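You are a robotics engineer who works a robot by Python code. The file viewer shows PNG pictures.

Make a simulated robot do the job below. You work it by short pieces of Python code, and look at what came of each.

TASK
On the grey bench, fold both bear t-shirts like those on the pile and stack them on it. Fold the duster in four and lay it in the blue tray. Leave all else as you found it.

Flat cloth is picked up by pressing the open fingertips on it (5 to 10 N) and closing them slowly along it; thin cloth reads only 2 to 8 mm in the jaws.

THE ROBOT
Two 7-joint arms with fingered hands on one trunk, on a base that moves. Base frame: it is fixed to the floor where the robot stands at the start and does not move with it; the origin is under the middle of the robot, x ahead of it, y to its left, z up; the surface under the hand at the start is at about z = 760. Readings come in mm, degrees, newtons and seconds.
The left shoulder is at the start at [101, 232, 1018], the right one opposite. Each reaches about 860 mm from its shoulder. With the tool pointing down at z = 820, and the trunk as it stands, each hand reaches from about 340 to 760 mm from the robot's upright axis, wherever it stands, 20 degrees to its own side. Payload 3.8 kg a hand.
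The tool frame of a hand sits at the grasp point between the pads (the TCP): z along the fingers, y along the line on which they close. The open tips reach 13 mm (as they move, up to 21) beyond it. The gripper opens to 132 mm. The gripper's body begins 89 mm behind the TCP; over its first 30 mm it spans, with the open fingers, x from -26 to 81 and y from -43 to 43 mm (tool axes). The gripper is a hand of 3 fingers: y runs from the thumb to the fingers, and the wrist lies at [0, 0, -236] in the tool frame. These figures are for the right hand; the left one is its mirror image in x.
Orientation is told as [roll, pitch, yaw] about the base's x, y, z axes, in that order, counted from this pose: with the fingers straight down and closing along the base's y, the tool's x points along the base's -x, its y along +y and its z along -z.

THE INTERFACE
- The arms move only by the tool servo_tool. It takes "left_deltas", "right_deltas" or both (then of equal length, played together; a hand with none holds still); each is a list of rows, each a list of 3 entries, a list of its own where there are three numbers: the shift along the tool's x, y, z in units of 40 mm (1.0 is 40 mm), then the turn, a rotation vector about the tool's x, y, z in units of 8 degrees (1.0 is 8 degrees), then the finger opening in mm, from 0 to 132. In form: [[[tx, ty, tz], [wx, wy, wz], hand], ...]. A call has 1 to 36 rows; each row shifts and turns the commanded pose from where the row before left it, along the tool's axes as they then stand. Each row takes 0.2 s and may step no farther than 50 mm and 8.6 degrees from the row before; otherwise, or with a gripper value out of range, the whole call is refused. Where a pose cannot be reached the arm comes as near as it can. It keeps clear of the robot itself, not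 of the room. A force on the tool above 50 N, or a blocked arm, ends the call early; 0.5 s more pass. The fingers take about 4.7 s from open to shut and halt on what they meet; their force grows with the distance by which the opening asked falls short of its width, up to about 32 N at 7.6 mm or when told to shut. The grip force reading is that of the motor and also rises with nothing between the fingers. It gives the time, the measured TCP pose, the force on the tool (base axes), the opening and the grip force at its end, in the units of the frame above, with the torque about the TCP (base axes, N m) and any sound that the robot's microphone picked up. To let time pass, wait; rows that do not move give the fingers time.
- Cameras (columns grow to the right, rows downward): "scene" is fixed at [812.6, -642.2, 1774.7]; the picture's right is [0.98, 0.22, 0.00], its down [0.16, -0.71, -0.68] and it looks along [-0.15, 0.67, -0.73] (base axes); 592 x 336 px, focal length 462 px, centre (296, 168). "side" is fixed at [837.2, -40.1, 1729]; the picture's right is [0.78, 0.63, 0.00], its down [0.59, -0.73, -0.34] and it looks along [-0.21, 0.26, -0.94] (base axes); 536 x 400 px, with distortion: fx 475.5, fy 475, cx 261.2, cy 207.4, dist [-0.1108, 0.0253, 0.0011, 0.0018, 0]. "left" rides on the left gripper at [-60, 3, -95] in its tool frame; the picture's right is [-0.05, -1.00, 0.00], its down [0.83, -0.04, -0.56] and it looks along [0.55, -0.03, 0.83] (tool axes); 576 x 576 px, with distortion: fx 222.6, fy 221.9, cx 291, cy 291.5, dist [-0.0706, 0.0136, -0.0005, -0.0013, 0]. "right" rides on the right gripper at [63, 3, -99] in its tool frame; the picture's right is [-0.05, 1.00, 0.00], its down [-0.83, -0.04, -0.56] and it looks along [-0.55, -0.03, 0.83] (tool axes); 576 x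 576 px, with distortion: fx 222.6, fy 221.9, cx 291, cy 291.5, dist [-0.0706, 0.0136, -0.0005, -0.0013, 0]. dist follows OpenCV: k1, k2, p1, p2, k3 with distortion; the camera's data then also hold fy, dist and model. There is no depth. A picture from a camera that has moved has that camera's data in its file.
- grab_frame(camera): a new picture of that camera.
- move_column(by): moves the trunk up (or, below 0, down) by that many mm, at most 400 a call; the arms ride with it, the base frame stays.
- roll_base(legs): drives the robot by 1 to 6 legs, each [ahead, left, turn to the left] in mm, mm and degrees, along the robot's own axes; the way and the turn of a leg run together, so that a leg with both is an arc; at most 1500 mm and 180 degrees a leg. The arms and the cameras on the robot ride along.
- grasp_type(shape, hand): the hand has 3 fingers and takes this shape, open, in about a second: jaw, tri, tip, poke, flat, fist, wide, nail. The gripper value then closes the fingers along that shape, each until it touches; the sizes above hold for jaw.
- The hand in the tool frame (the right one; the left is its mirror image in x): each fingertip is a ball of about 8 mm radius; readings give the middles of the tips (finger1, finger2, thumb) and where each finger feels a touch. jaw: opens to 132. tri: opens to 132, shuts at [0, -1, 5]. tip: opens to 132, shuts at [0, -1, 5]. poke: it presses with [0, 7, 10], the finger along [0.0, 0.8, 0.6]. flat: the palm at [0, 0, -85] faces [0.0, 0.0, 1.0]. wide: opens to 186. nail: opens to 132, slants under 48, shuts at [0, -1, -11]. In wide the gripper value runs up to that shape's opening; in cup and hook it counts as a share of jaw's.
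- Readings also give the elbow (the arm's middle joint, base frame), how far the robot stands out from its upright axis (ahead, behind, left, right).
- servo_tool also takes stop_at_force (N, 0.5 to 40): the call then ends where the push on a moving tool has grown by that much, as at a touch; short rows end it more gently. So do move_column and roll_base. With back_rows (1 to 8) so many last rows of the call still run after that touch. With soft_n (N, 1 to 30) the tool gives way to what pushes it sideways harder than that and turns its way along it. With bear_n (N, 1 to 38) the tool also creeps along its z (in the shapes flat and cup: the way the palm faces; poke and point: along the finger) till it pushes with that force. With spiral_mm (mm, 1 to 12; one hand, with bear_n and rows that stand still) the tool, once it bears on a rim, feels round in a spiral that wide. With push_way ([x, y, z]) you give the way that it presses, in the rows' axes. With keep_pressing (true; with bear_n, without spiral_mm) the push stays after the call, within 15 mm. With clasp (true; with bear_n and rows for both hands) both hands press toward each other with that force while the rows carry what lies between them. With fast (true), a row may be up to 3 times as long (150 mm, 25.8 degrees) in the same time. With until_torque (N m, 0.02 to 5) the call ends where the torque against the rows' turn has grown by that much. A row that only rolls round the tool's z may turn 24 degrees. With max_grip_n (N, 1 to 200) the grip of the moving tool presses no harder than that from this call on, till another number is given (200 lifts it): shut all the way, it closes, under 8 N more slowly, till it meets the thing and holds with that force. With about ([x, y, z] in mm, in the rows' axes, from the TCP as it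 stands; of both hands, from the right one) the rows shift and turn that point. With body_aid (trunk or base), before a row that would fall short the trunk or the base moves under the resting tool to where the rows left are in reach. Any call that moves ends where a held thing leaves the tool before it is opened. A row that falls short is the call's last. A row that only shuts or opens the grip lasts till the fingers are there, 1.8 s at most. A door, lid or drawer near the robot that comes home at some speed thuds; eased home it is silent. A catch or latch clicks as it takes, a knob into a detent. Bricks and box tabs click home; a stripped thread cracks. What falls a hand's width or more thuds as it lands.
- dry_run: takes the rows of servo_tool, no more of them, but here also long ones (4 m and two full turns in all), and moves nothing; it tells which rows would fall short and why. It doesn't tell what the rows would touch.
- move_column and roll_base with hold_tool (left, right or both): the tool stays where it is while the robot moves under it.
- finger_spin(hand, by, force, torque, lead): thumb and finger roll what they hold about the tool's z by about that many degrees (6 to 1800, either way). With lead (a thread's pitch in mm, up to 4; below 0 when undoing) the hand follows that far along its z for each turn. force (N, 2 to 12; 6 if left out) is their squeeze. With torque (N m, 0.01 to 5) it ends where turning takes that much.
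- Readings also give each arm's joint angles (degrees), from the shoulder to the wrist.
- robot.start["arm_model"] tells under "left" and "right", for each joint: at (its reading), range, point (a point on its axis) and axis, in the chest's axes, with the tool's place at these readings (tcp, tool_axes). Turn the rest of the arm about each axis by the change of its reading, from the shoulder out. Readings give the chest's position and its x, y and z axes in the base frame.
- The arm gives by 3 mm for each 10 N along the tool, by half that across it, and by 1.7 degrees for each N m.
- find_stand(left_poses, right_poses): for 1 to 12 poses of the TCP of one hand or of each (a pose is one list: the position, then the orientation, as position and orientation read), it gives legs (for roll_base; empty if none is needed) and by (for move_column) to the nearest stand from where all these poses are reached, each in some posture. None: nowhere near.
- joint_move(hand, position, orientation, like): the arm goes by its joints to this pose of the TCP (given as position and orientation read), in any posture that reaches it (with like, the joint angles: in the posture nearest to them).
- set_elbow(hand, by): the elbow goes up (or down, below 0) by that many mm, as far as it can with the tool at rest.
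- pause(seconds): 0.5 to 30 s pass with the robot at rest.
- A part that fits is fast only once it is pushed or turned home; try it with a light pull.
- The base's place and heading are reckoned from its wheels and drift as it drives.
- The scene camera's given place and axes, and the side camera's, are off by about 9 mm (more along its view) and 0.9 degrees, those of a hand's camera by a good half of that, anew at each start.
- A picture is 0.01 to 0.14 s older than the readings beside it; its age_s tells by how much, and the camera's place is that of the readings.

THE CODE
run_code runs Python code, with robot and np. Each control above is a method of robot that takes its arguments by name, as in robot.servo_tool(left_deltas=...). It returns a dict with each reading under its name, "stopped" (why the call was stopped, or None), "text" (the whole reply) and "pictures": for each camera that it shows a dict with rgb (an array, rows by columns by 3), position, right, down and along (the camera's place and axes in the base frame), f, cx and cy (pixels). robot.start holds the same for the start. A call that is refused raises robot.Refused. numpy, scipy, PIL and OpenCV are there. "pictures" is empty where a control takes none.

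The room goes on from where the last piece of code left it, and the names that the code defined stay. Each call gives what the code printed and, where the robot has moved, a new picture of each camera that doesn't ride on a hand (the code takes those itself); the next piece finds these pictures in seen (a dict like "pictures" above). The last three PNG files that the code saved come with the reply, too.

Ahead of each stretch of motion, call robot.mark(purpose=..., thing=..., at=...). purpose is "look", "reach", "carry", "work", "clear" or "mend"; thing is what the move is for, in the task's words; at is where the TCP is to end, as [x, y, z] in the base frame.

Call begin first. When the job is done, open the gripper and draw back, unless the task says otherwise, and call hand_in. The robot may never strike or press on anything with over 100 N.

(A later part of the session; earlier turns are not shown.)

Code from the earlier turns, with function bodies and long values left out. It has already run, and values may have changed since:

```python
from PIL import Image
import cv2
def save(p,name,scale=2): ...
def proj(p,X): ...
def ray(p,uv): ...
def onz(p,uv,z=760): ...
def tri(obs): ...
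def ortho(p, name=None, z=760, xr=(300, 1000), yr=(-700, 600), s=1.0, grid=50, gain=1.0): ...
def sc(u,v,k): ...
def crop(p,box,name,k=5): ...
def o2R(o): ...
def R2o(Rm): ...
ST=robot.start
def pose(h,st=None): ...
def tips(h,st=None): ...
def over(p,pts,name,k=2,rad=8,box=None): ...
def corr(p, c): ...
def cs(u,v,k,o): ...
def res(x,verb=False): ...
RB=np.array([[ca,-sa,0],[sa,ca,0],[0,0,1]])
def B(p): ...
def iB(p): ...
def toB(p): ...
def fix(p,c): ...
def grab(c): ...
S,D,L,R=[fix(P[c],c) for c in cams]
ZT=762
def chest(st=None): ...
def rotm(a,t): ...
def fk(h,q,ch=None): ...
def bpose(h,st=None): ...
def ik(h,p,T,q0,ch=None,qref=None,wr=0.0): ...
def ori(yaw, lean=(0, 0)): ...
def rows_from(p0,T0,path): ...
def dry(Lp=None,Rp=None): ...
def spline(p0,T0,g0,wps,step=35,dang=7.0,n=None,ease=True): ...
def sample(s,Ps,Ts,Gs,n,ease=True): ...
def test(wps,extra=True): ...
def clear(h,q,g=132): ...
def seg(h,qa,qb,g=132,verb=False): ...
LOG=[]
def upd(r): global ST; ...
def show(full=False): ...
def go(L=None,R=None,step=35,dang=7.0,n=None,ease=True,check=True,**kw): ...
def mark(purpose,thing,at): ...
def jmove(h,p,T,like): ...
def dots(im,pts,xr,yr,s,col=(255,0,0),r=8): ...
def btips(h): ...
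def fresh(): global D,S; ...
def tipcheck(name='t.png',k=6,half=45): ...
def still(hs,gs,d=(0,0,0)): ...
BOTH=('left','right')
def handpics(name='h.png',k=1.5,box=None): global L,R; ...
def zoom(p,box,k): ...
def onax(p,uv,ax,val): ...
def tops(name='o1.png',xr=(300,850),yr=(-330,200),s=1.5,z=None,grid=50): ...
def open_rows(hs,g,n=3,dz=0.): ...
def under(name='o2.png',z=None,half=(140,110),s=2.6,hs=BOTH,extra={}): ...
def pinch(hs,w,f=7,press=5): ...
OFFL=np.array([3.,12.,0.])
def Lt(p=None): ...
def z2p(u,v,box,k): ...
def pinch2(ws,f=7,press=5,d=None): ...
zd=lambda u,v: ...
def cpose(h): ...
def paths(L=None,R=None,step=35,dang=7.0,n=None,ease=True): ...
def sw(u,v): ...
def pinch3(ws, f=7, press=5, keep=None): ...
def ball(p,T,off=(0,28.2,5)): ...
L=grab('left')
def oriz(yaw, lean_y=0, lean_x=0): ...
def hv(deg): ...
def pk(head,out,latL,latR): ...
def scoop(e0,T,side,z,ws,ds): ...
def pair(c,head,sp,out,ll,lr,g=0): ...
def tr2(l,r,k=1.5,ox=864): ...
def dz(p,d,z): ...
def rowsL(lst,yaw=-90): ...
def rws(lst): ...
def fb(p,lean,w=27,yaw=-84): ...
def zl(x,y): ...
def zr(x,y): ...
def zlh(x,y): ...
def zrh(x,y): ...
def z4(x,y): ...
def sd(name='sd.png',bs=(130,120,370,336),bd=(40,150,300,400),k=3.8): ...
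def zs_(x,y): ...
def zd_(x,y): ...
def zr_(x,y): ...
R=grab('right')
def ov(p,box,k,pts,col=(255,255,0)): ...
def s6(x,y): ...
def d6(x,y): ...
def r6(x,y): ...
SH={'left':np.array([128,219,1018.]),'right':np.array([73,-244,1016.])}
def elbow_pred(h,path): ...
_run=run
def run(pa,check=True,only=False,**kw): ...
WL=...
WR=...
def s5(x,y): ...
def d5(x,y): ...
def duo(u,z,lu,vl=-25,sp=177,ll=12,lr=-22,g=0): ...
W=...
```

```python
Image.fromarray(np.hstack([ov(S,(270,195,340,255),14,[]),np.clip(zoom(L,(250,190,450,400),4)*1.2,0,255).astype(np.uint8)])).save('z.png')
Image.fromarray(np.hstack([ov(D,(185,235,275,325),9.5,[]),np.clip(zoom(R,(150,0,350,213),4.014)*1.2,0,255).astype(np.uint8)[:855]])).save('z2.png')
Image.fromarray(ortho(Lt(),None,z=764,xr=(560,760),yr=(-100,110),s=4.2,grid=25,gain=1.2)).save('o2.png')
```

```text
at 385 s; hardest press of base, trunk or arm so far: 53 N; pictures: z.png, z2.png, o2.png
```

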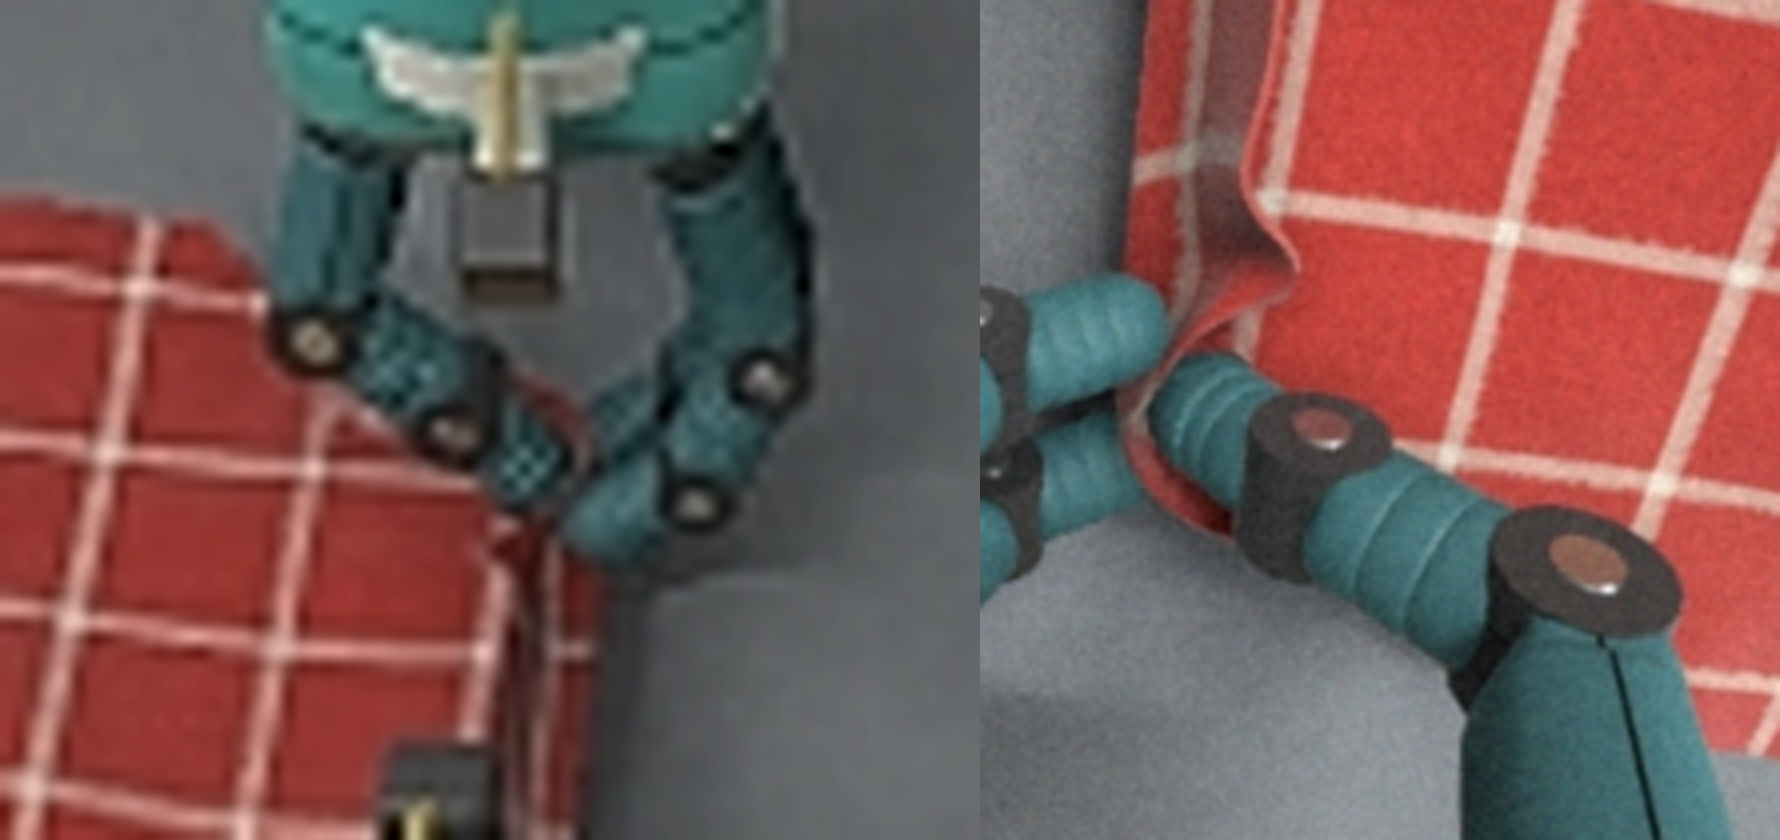

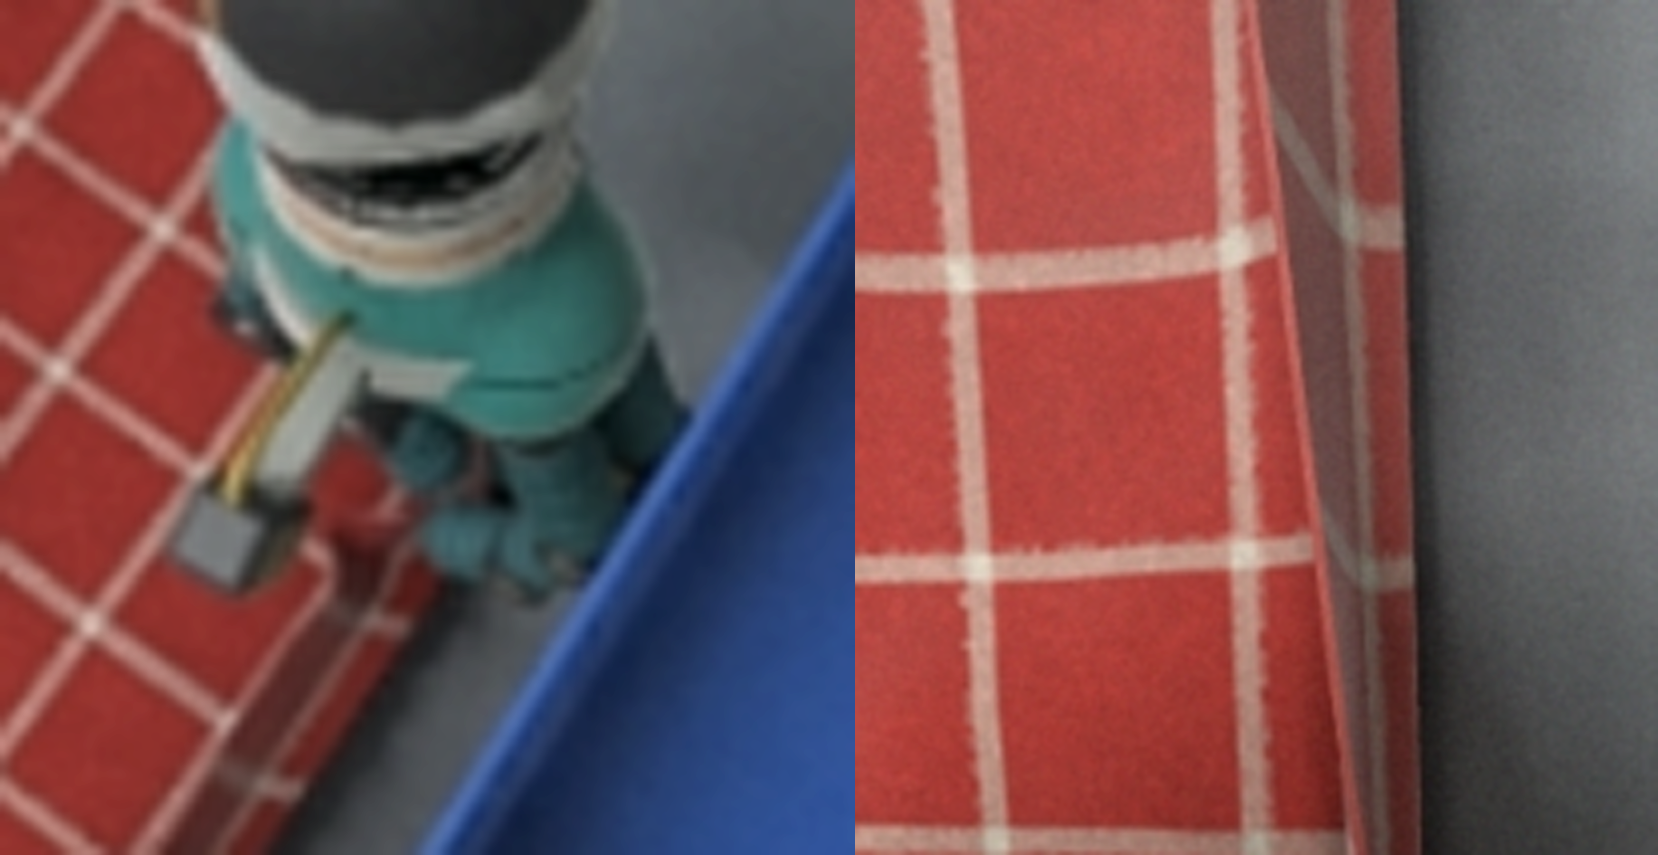

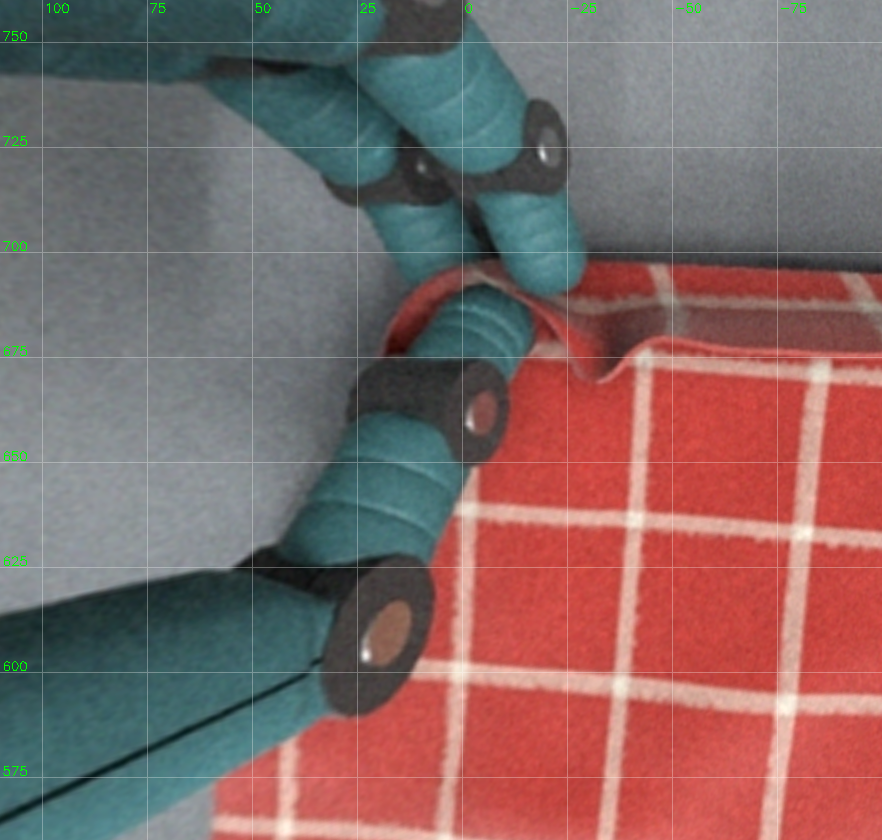

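```python
mark('mend','duster',(725,35,790))
Tl=ori(-90,(-9,6))
def th(p,w,T): return (ball(p,T,(0,-(w/2+9),4)),T,w)
PL=[(np.array([684,-28,787.]),ori(-90,(-6,10)),0),th((674,-28,779),16,ori(-90,(-7,8))),th((672,-26,775),22,Tl),th((676,-18,772.5),24,Tl),th((682,-7,772),24,Tl),th((689,5,772),24,Tl),th((696,17,772),24,Tl),th((703,29,772),24,Tl),th((709,39,774),24,Tl),th((712,45,790),25,Tl),th((706,46,815),26,ori(-90,(-10,6))),th((692,44,835),28,ori(-90,(-10,6)))]
run({'left':PL})
show(); handpics('h.png',1.5); fresh(); tops('o1.png',xr=(380,760),yr=(-300,100),s=2.3,z=764); under('o2.png',z=764,half=(110,110),s=4,hs=['left'])
```

```text
left [715.1  45.6 844.7] yaw -89.6 lean [-10.3   5.8] open 28.6 gf 0.0 F [-0.3  0.   0.5] q [128.  48. -89.  60. 101. -77.  46.] el [ 444.  263. 1076.]
right [ 688.3 -203.5  790.8] yaw -91.2 lean [ -5.7 -21.8] open 3.1 gf 31.7 F [ 0.6 -0.8  0.1] q [114.  45. -71.  46. 107. -78.  18.] el [ 374. -363. 1006.]
stopped None t 388.3 chest [54.2, -0.0, 1007.6]
at 388 s; hardest press of base, trunk or arm so far: 53 N; pictures: scene, side, h.png, o1.png, o2.png
```

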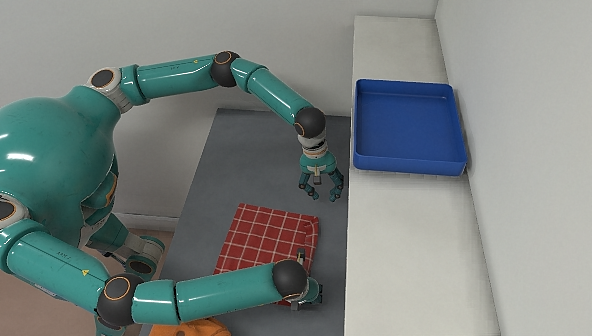

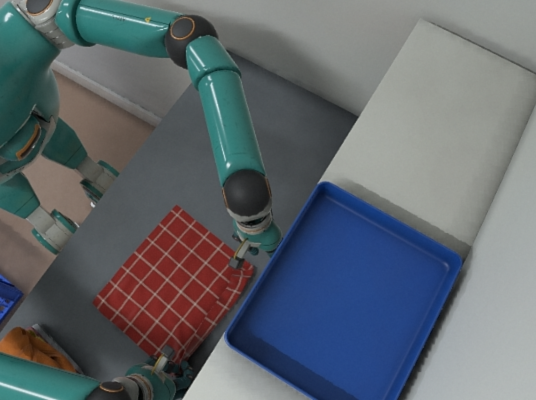

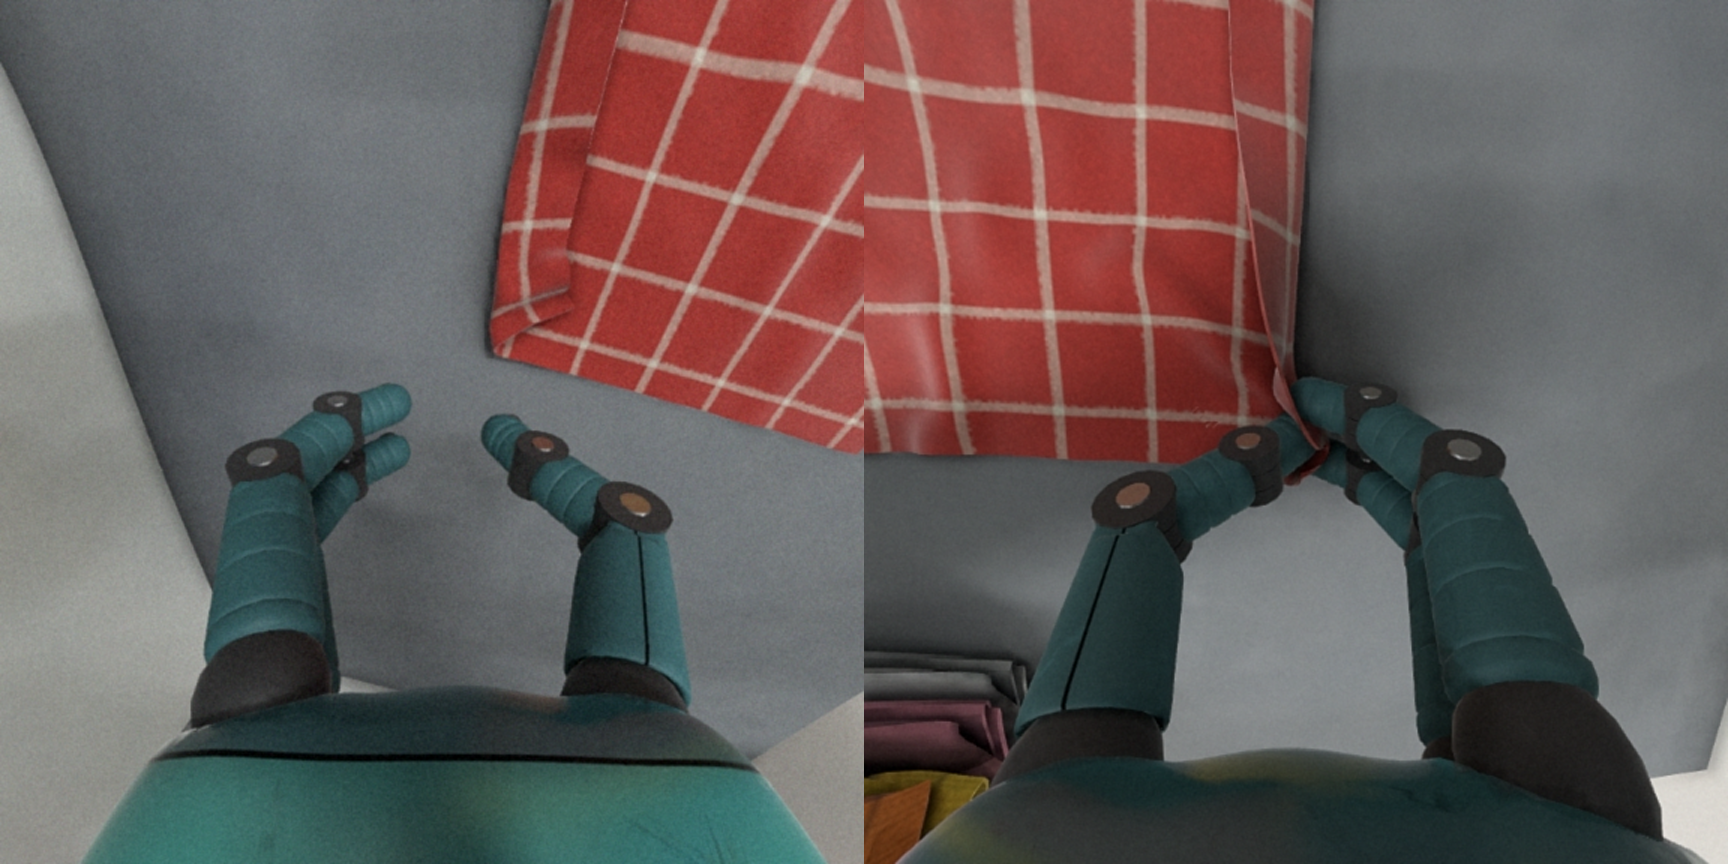

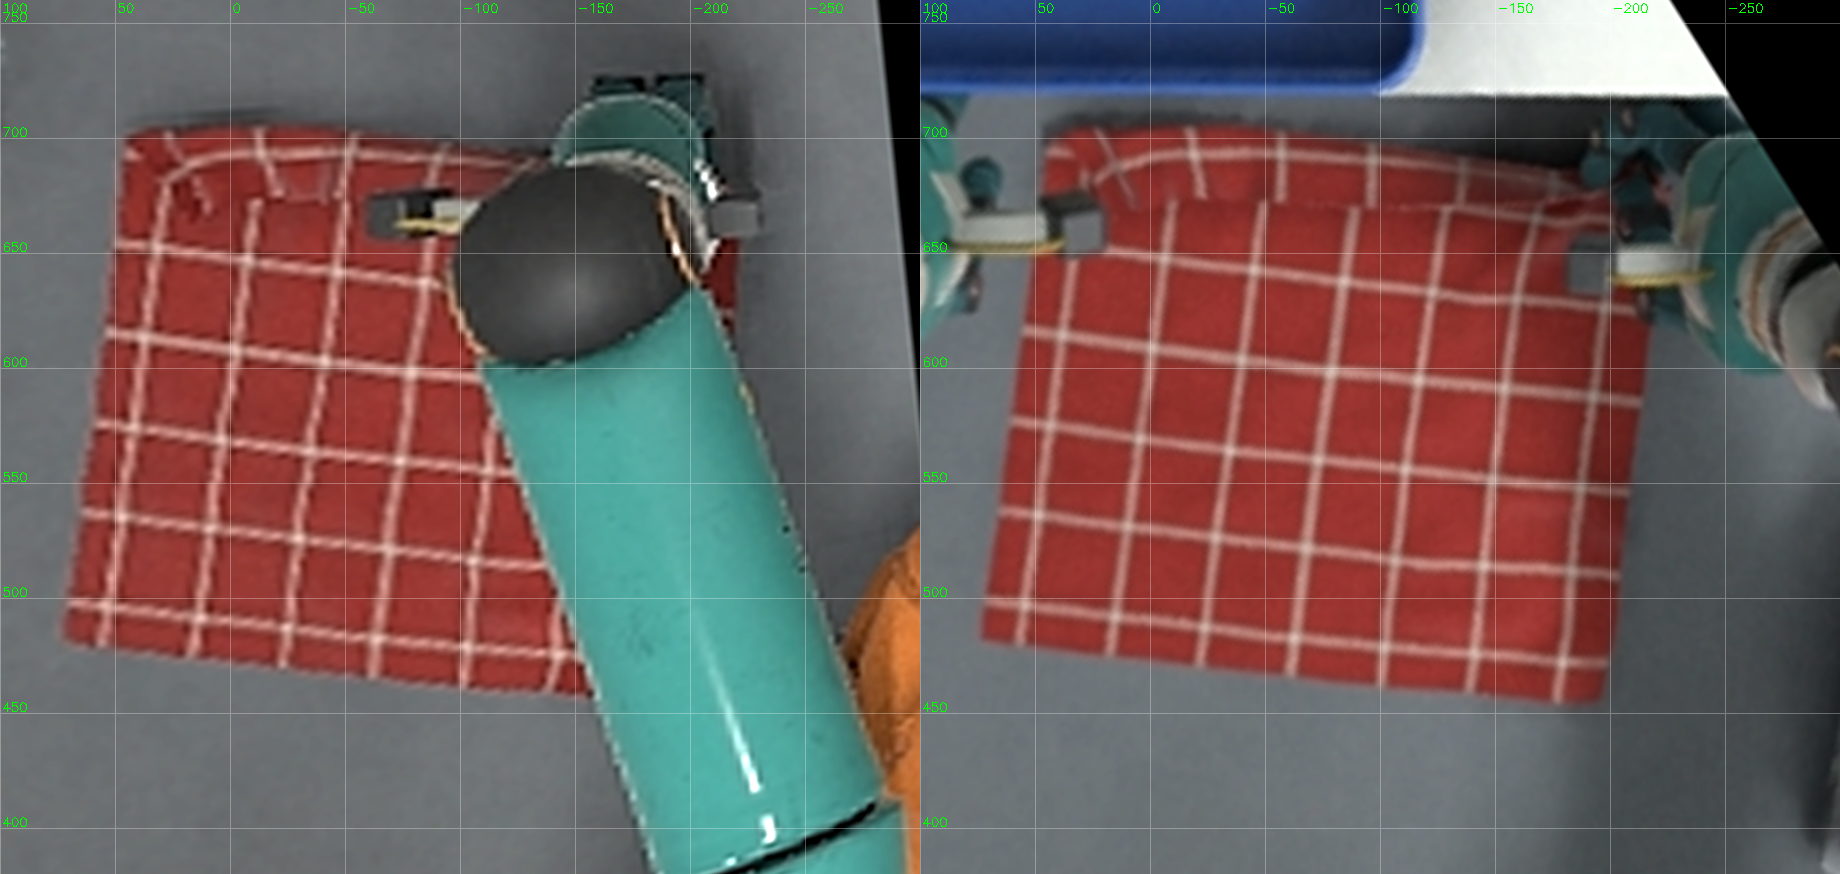

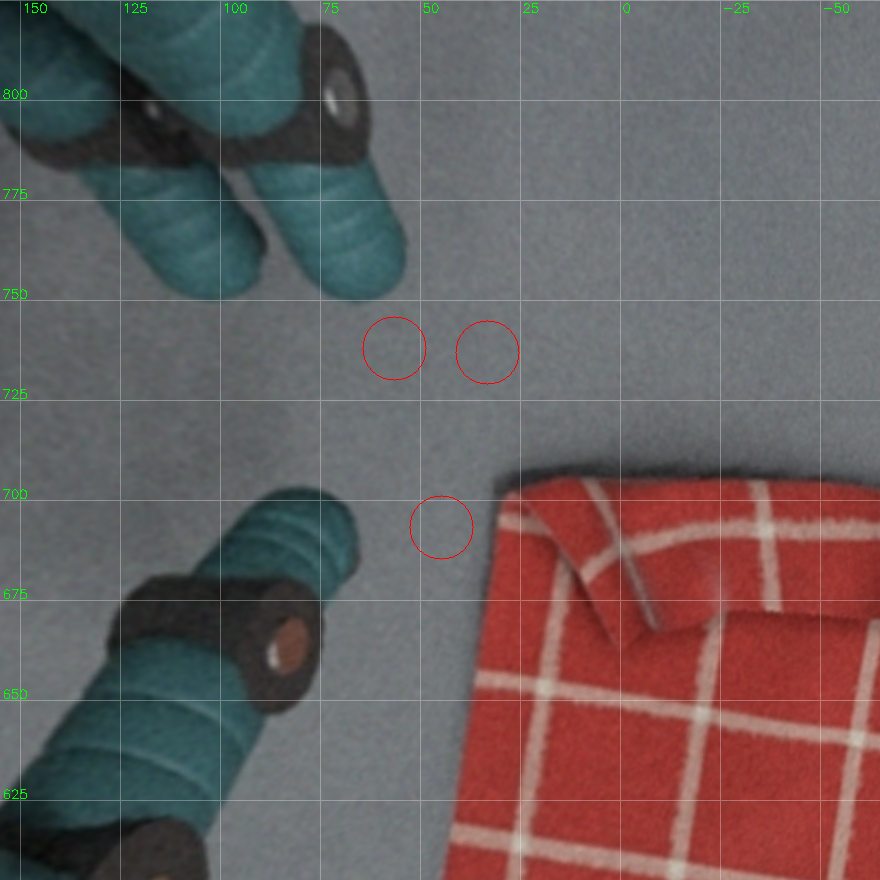

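```python
import inspect
fresh(); handpics('h.png',1.5); show()
tops('o1.png',xr=(400,800),yr=(-280,150),s=2.2)
Image.fromarray(np.hstack([zoom(S,(150,20,450,250),3),zoom(D,(150,60,450,290),3)])).save('z.png')
```

```text
left [715.1  45.6 844.7] yaw -89.6 lean [-10.3   5.8] open 28.6 gf 0.0 F [-0.3  0.   0.5] q [128.  48. -89.  60. 101. -77.  46.] el [ 444.  263. 1076.]
right [ 688.3 -203.5  790.8] yaw -91.2 lean [ -5.7 -21.8] open 3.1 gf 31.7 F [ 0.6 -0.8  0.1] q [114.  45. -71.  46. 107. -78.  18.] el [ 374. -363. 1006.]
stopped None t 388.3 chest [54.2, -0.0, 1007.6]
at 388 s; hardest press of base, trunk or arm so far: 53 N; pictures: h.png, o1.png, z.png
```

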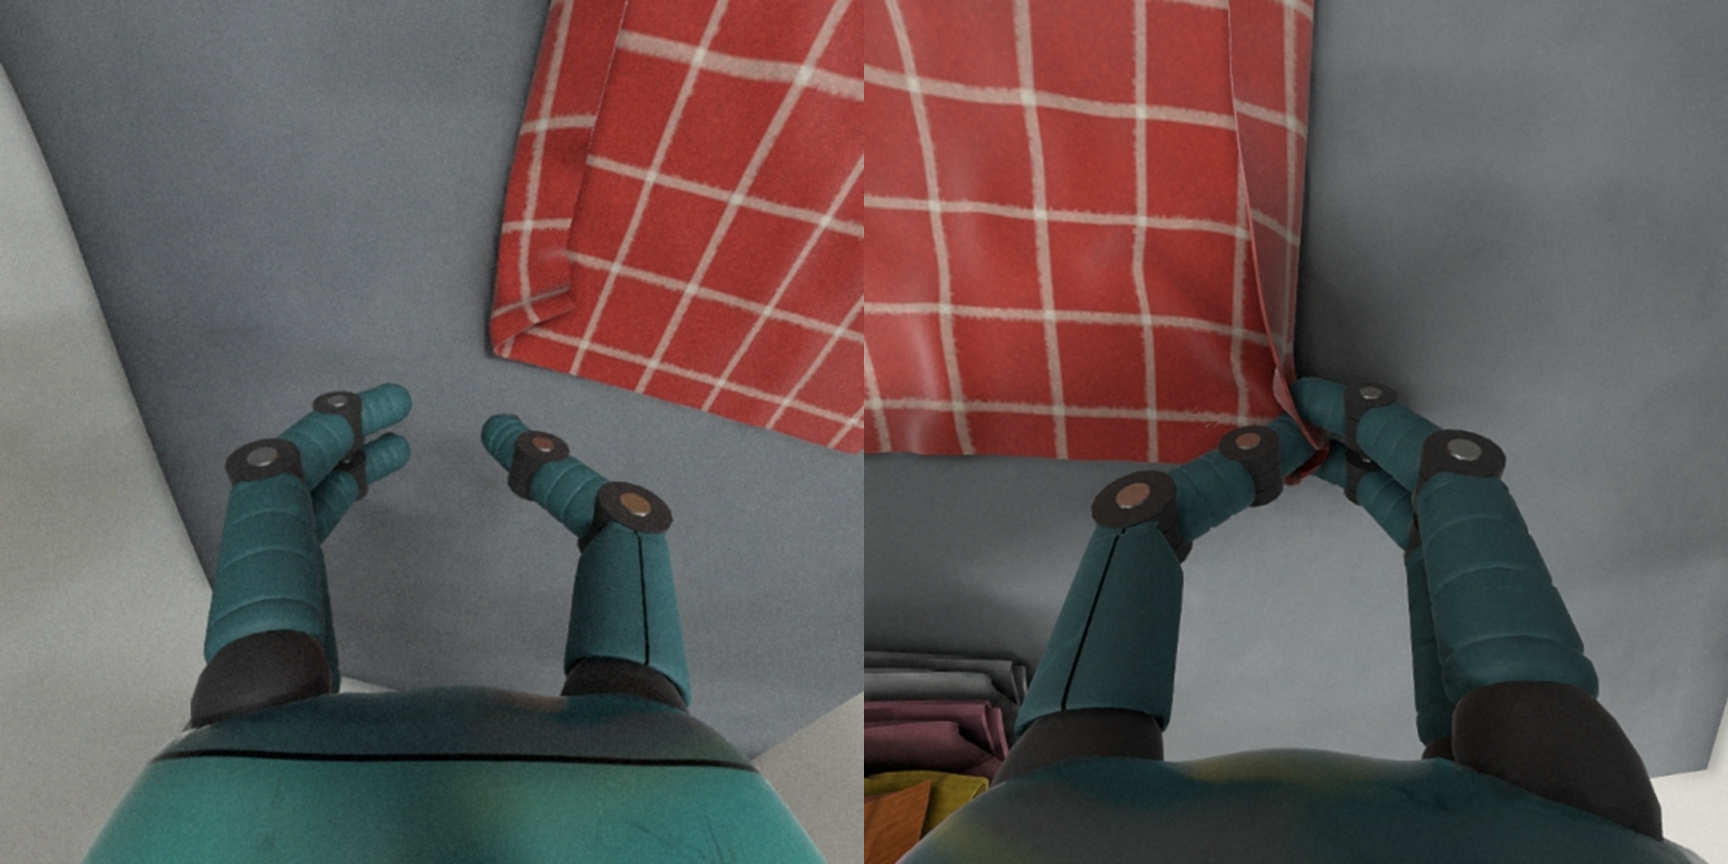

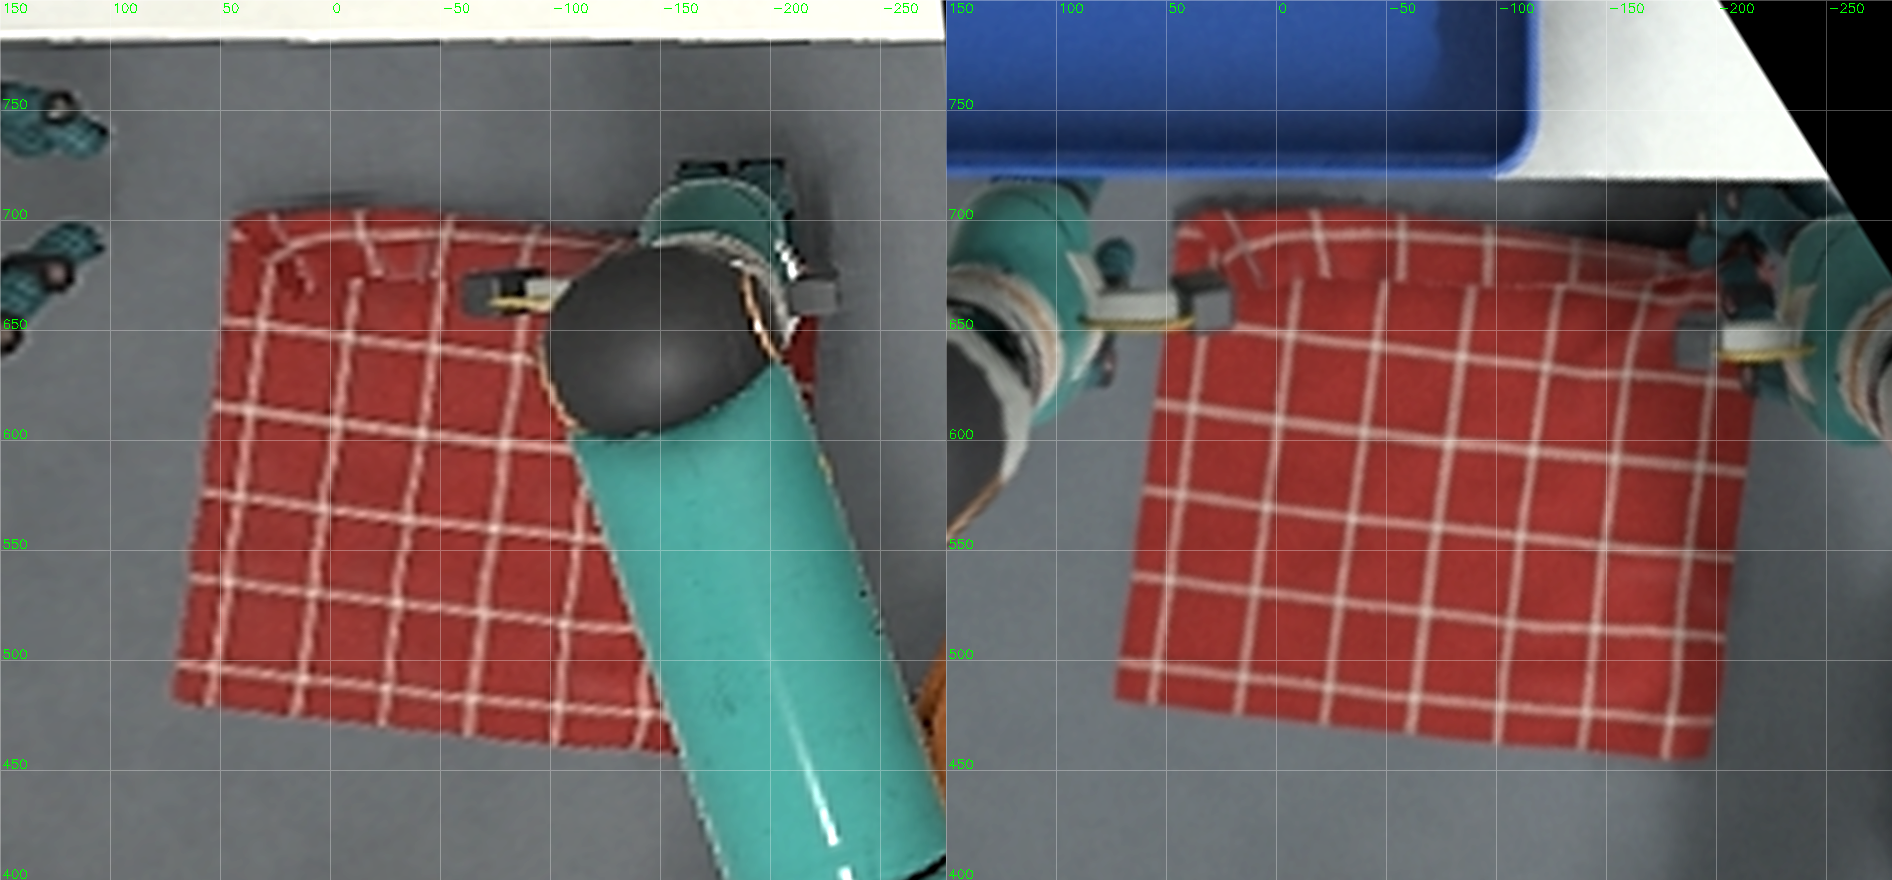

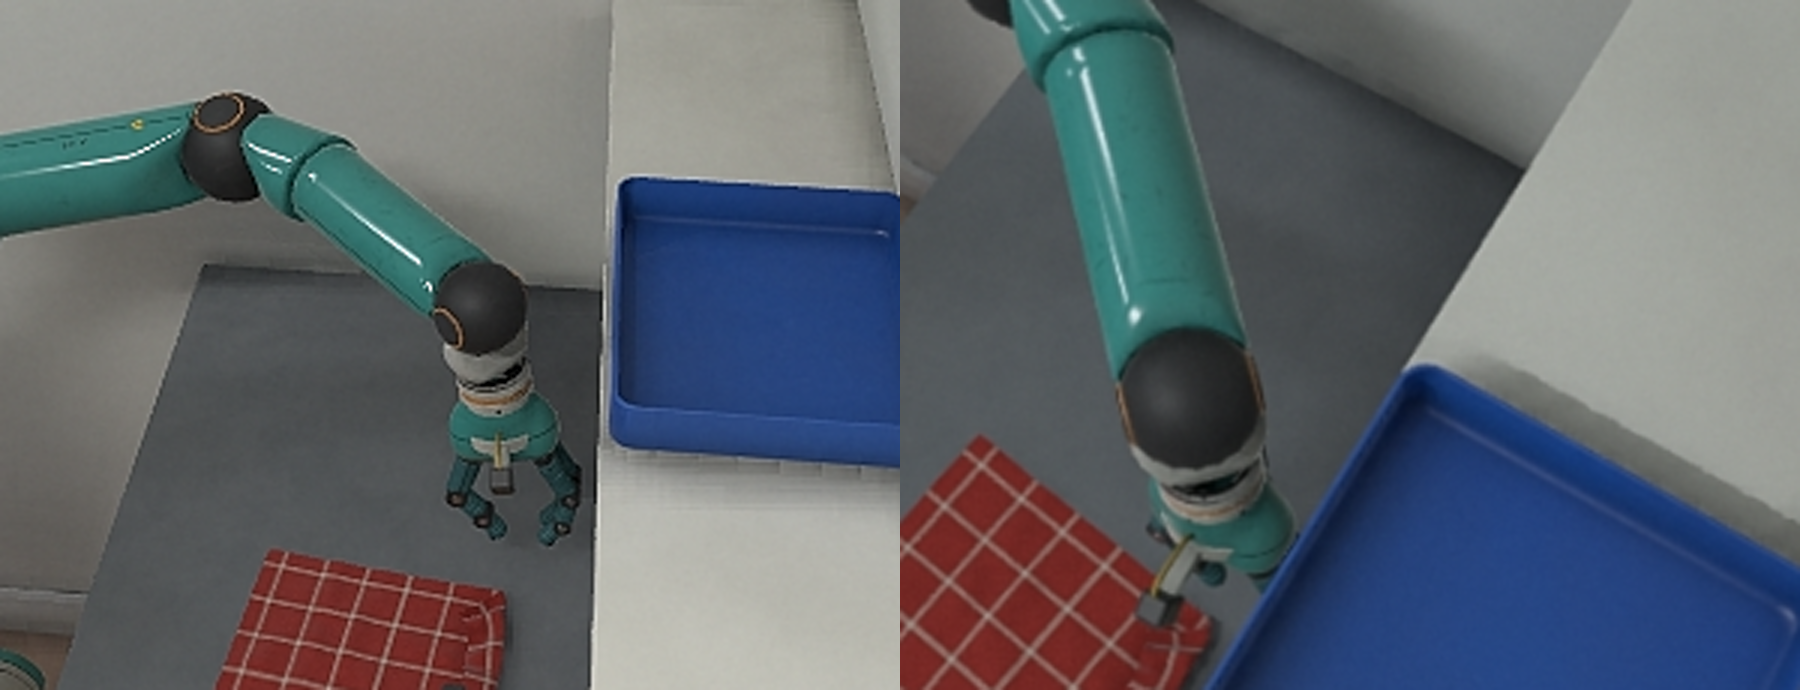

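```python
im1=ortho(L,None,z=ZT+4,xr=(620,740),yr=(-70,60),s=7,grid=10)
im2=zoom(L,(300,90,440,270),5)
H=max(im1.shape[0],im2.shape[0])
pad=lambda im:np.pad(im,((0,H-im.shape[0]),(0,0),(0,0)))
Image.fromarray(np.hstack([pad(im1),pad(im2)])).save('z.png')
print(OFFL, btips('left'), btips('right'))
```

```text
[ 3. 12.  0.] [[737.00419754  33.24518239 845.202913  ]
 [738.05765948  56.53879293 843.07972528]
 [693.26324822  44.66836453 836.61569791]] [[ 693.37962407 -191.39140019  793.16469712]
 [ 694.57582246 -214.11228841  783.50703965]
 [ 687.29148432 -203.3555625   791.27436001]]
at 388 s; hardest press of base, trunk or arm so far: 53 N; pictures: z.png
```

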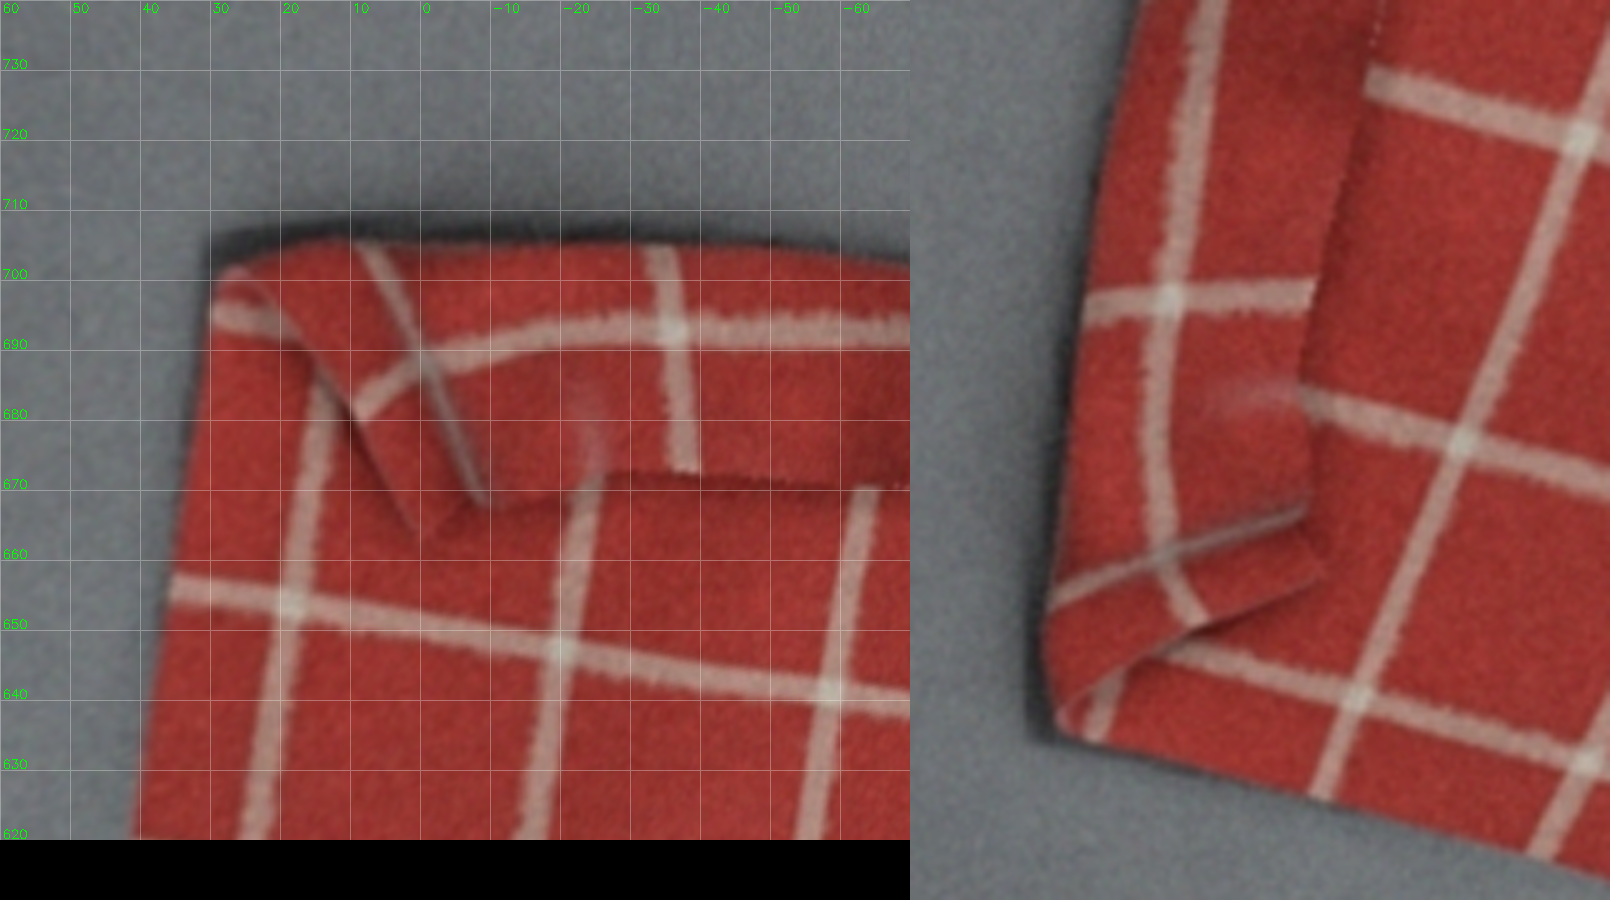

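```python
for st in LOG[-26:]:
    o=''
    for h in BOTH:
        p,T=bpose(h,st); tips=p+np.array(st[h+'_fingertips'])@T.T
        o+=' | %s %s yaw %.0f ln %s w %.1f F %s tipz %s'%(h[0],p.round(0),np.degrees(np.arctan2(-T[0,1],T[1,1])),np.degrees(np.arcsin(-T[:2,2])).round(0),st[h+'_opening'],(RB.T@np.array(st[h+'_force'])).round(1),tips[:,2].round(0))
    print(st['clock'],o,st['stopped'])
```

```text
288.4  | l [616.  37. 812.] yaw -83 ln [21.  0.] w 26.8 F [-0.2  0.1  0.3] tipz [797. 800. 816.] | r [ 517. -147.  822.] yaw 2 ln [-16. -12.] w 32.3 F [ 0.5 -0.3  0.6] tipz [818. 826. 813.] None
290.1  | l [553.  31. 813.] yaw -84 ln [16.  0.] w 26.8 F [0.1 0.4 0.3] tipz [801. 803. 816.] | r [ 518. -148.  822.] yaw 2 ln [-16. -12.] w 32.3 F [ 0.5 -0.3  0.1] tipz [818. 826. 813.] None
291.6  | l [543.  31. 818.] yaw -84 ln [ 8. -0.] w 26.9 F [-0.1 -0.3  0. ] tipz [808. 810. 817.] | r [ 517. -148.  822.] yaw 2 ln [-16. -12.] w 32.3 F [ 0.8 -0.8  0.4] tipz [818. 826. 813.] None
295.2  | l [ 602. -156.  822.] yaw -180 ln [1. 4.] w 32.3 F [-0.3  0.3  0.2] tipz [819. 818. 816.] | r [ 518. -147.  822.] yaw 2 ln [-16. -12.] w 32.3 F [ 0.5 -0.5 -0.1] tipz [818. 826. 813.] None
296.5  | l [ 621. -156.  790.] yaw -180 ln [-0.  4.] w 32.3 F [-0.1  0.   0.1] tipz [787. 787. 784.] | r [ 518. -147.  790.] yaw 2 ln [-16. -12.] w 32.3 F [ 0.5 -0.2  0.1] tipz [786. 793. 781.] None
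299.6  | l [ 620. -150.  775.] yaw 180 ln [-0.  5.] w 9.8 F [ 0.  -4.6  7.7] tipz [773. 773. 775.] | r [ 522. -134.  776.] yaw 2 ln [-16. -12.] w 9.4 F [-0.4 -3.4  5.4] tipz [773. 778. 774.] None
304.1  | l [626. 102. 826.] yaw -180 ln [ 1. 12.] w 7.9 F [-0.2 -0.2  0.3] tipz [826. 826. 825.] | r [525. 115. 825.] yaw -3 ln [-15.  20.] w 4.4 F [ 0.8 -0.2  0.2] tipz [817. 824. 826.] None
306.8  | l [621. 101. 852.] yaw -180 ln [ 1. -6.] w 28.4 F [-0.3  0.2  0.1] tipz [844. 844. 850.] | r [526. 112. 851.] yaw 1 ln [-16.  -5.] w 28.8 F [ 0.8 -0.5  0.2] tipz [845. 851. 846.] None
308.7  | l [618.  -5. 806.] yaw -179 ln [  5. -25.] w 28.4 F [-0.1  0.3  0.4] tipz [791. 790. 812.] | r [516.   5. 804.] yaw 5 ln [-13. -25.] w 28.9 F [ 0.7 -0.1  0.1] tipz [806. 812. 791.] None
311.9  | l [619.  14. 781.] yaw -179 ln [  5. -25.] w 11.8 F [-0.6 -0.5  2.4] tipz [775. 773. 783.] | r [518.  27. 778.] yaw 5 ln [-13. -25.] w 11.0 F [ 0.6 -0.9  3. ] tipz [777. 782. 772.] None
318.3  | l [ 530. -343. 1011.] yaw -92 ln [-23.  29.] w 9.8 F [-0.1 -1.8 -0.6] tipz [1017. 1006. 1007.] | r [ 515. -434. 1012.] yaw 81 ln [-28.   4.] w 6.2 F [1.  1.4 0.4] tipz [1005. 1003. 1014.] None
324.0  | l [ 399. -335.  848.] yaw -92 ln [-35.  19.] w 9.8 F [ 0.2 -0.4  0.6] tipz [854. 847. 844.] | r [ 388. -426.  848.] yaw 80 ln [-38.   0.] w 4.4 F [ 0.8 -0.2  0.2] tipz [839. 839. 852.] None
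326.8  | l [ 377. -309.  921.] yaw -95 ln [-14.  22.] w 25.9 F [-0.2  0.   0.3] tipz [927. 919. 911.] | r [ 363. -422.  922.] yaw 81 ln [-17.  -3.] w 26.8 F [ 0.9 -0.4  0.5] tipz [910. 912. 924.] None
332.2  | l [501.  90. 941.] yaw -90 ln [-8.  4.] w 32.2 F [ 0.1 -0.   0.4] tipz [940. 939. 932.] | r [ 760. -364.  807.] yaw -90 ln [-35.   0.] w 30.0 F [ 0.7 -0.5  0.3] tipz [816. 817. 790.] None
335.2  | l [501.  89. 941.] yaw -90 ln [-8.  4.] w 32.2 F [0.  0.1 0.3] tipz [940. 939. 932.] | r [ 790. -351.  780.] yaw -94 ln [-35.   2.] w 8.2 F [ 0.6 -0.8  0.3] tipz [781. 782. 779.] None
340.1  | l [501.  89. 940.] yaw -90 ln [-8.  4.] w 32.2 F [0.1 0.3 0.3] tipz [939. 938. 932.] | r [ 561. -101. 1181.] yaw -102 ln [-54. -14.] w 6.0 F [ 0.9 -0.5 -0.4] tipz [1187. 1182. 1180.] None
351.2  | l [450.   9. 990.] yaw 161 ln [-42.  13.] w 47.4 F [-0.1  0.3  0.2] tipz [978. 993. 988.] | r [ 552. -130. 1161.] yaw 176 ln [-34.  -0.] w 5.2 F [ 0.9 -0.5 -0.3] tipz [1166. 1153. 1162.] None
352.7  | l [450.   9. 991.] yaw 161 ln [-42.  12.] w 47.4 F [0.1 0.2 0.2] tipz [978. 993. 988.] | r [ 552. -130. 1161.] yaw 176 ln [-34.  -0.] w 5.2 F [ 0.7 -0.6 -0.3] tipz [1166. 1153. 1162.] None
358.0  | l [428. 103. 935.] yaw -136 ln [-15.   8.] w 34.9 F [-0.3  0.   0.2] tipz [936. 938. 922.] | r [ 561.   59. 1168.] yaw -113 ln [-44. -20.] w 3.8 F [ 0.8 -0.7 -0.4] tipz [1174. 1164. 1168.] stopped in row 14 (left hand): the arm was blocked (forearm on something outside); the commanded pose is now the measured one
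363.1  | l [428. 103. 935.] yaw -137 ln [-15.   8.] w 34.9 F [-0.3  0.2  0.5] tipz [936. 938. 922.] | r [ 610. -235.  838.] yaw -95 ln [-19. -29.] w 3.5 F [ 0.4 -0.6 -0.1] tipz [844. 831. 839.] None
366.0  | l [ 532. -132.  814.] yaw -90 ln [0. 0.] w 33.4 F [-0.3  0.2  0.3] tipz [809. 810. 810.] | r [ 610. -235.  838.] yaw -95 ln [-19. -29.] w 3.5 F [ 0.8 -0.6 -0.2] tipz [844. 831. 839.] None
367.5  | l [ 538. -119.  784.] yaw -88 ln [0. 0.] w 30.6 F [-0.2  0.3  0.4] tipz [779. 779. 779.] | r [ 610. -235.  838.] yaw -95 ln [-19. -29.] w 3.5 F [ 0.7 -0.8 -0.2] tipz [843. 831. 838.] None
371.9  | l [ 539. -119.  774.] yaw -88 ln [-0.  0.] w 11.6 F [1.6 1.1 7.1] tipz [771. 770. 773.] | r [ 610. -235.  838.] yaw -95 ln [-19. -29.] w 3.5 F [ 0.7 -0.7 -0.2] tipz [844. 831. 839.] None
375.6  | l [ 547.    7. 1041.] yaw -88 ln [-16.  12.] w 10.6 F [-0.4 -4.2  0.1] tipz [1043. 1038. 1040.] | r [ 550. -173. 1041.] yaw -93 ln [-16. -24.] w 3.4 F [1.4 3.4 0.1] tipz [1044. 1034. 1041.] None
385.5  | l [684. -27. 790.] yaw -89 ln [-6. 12.] w 10.4 F [-0.4 -3.8  0.3] tipz [790. 786. 790.] | r [ 688. -202.  790.] yaw -91 ln [ -6. -22.] w 3.1 F [ 0.8  3.3 -0.3] tipz [793. 783. 791.] None
388.3  | l [715.  46. 845.] yaw -90 ln [-10.   6.] w 28.6 F [-0.3  0.   0.5] tipz [845. 843. 837.] | r [ 688. -203.  791.] yaw -91 ln [ -6. -22.] w 3.1 F [ 0.6 -0.8  0.1] tipz [793. 784. 791.] None
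at 388 s; hardest press of base, trunk or arm so far: 53 N; pictures: none, as the robot has not moved
```

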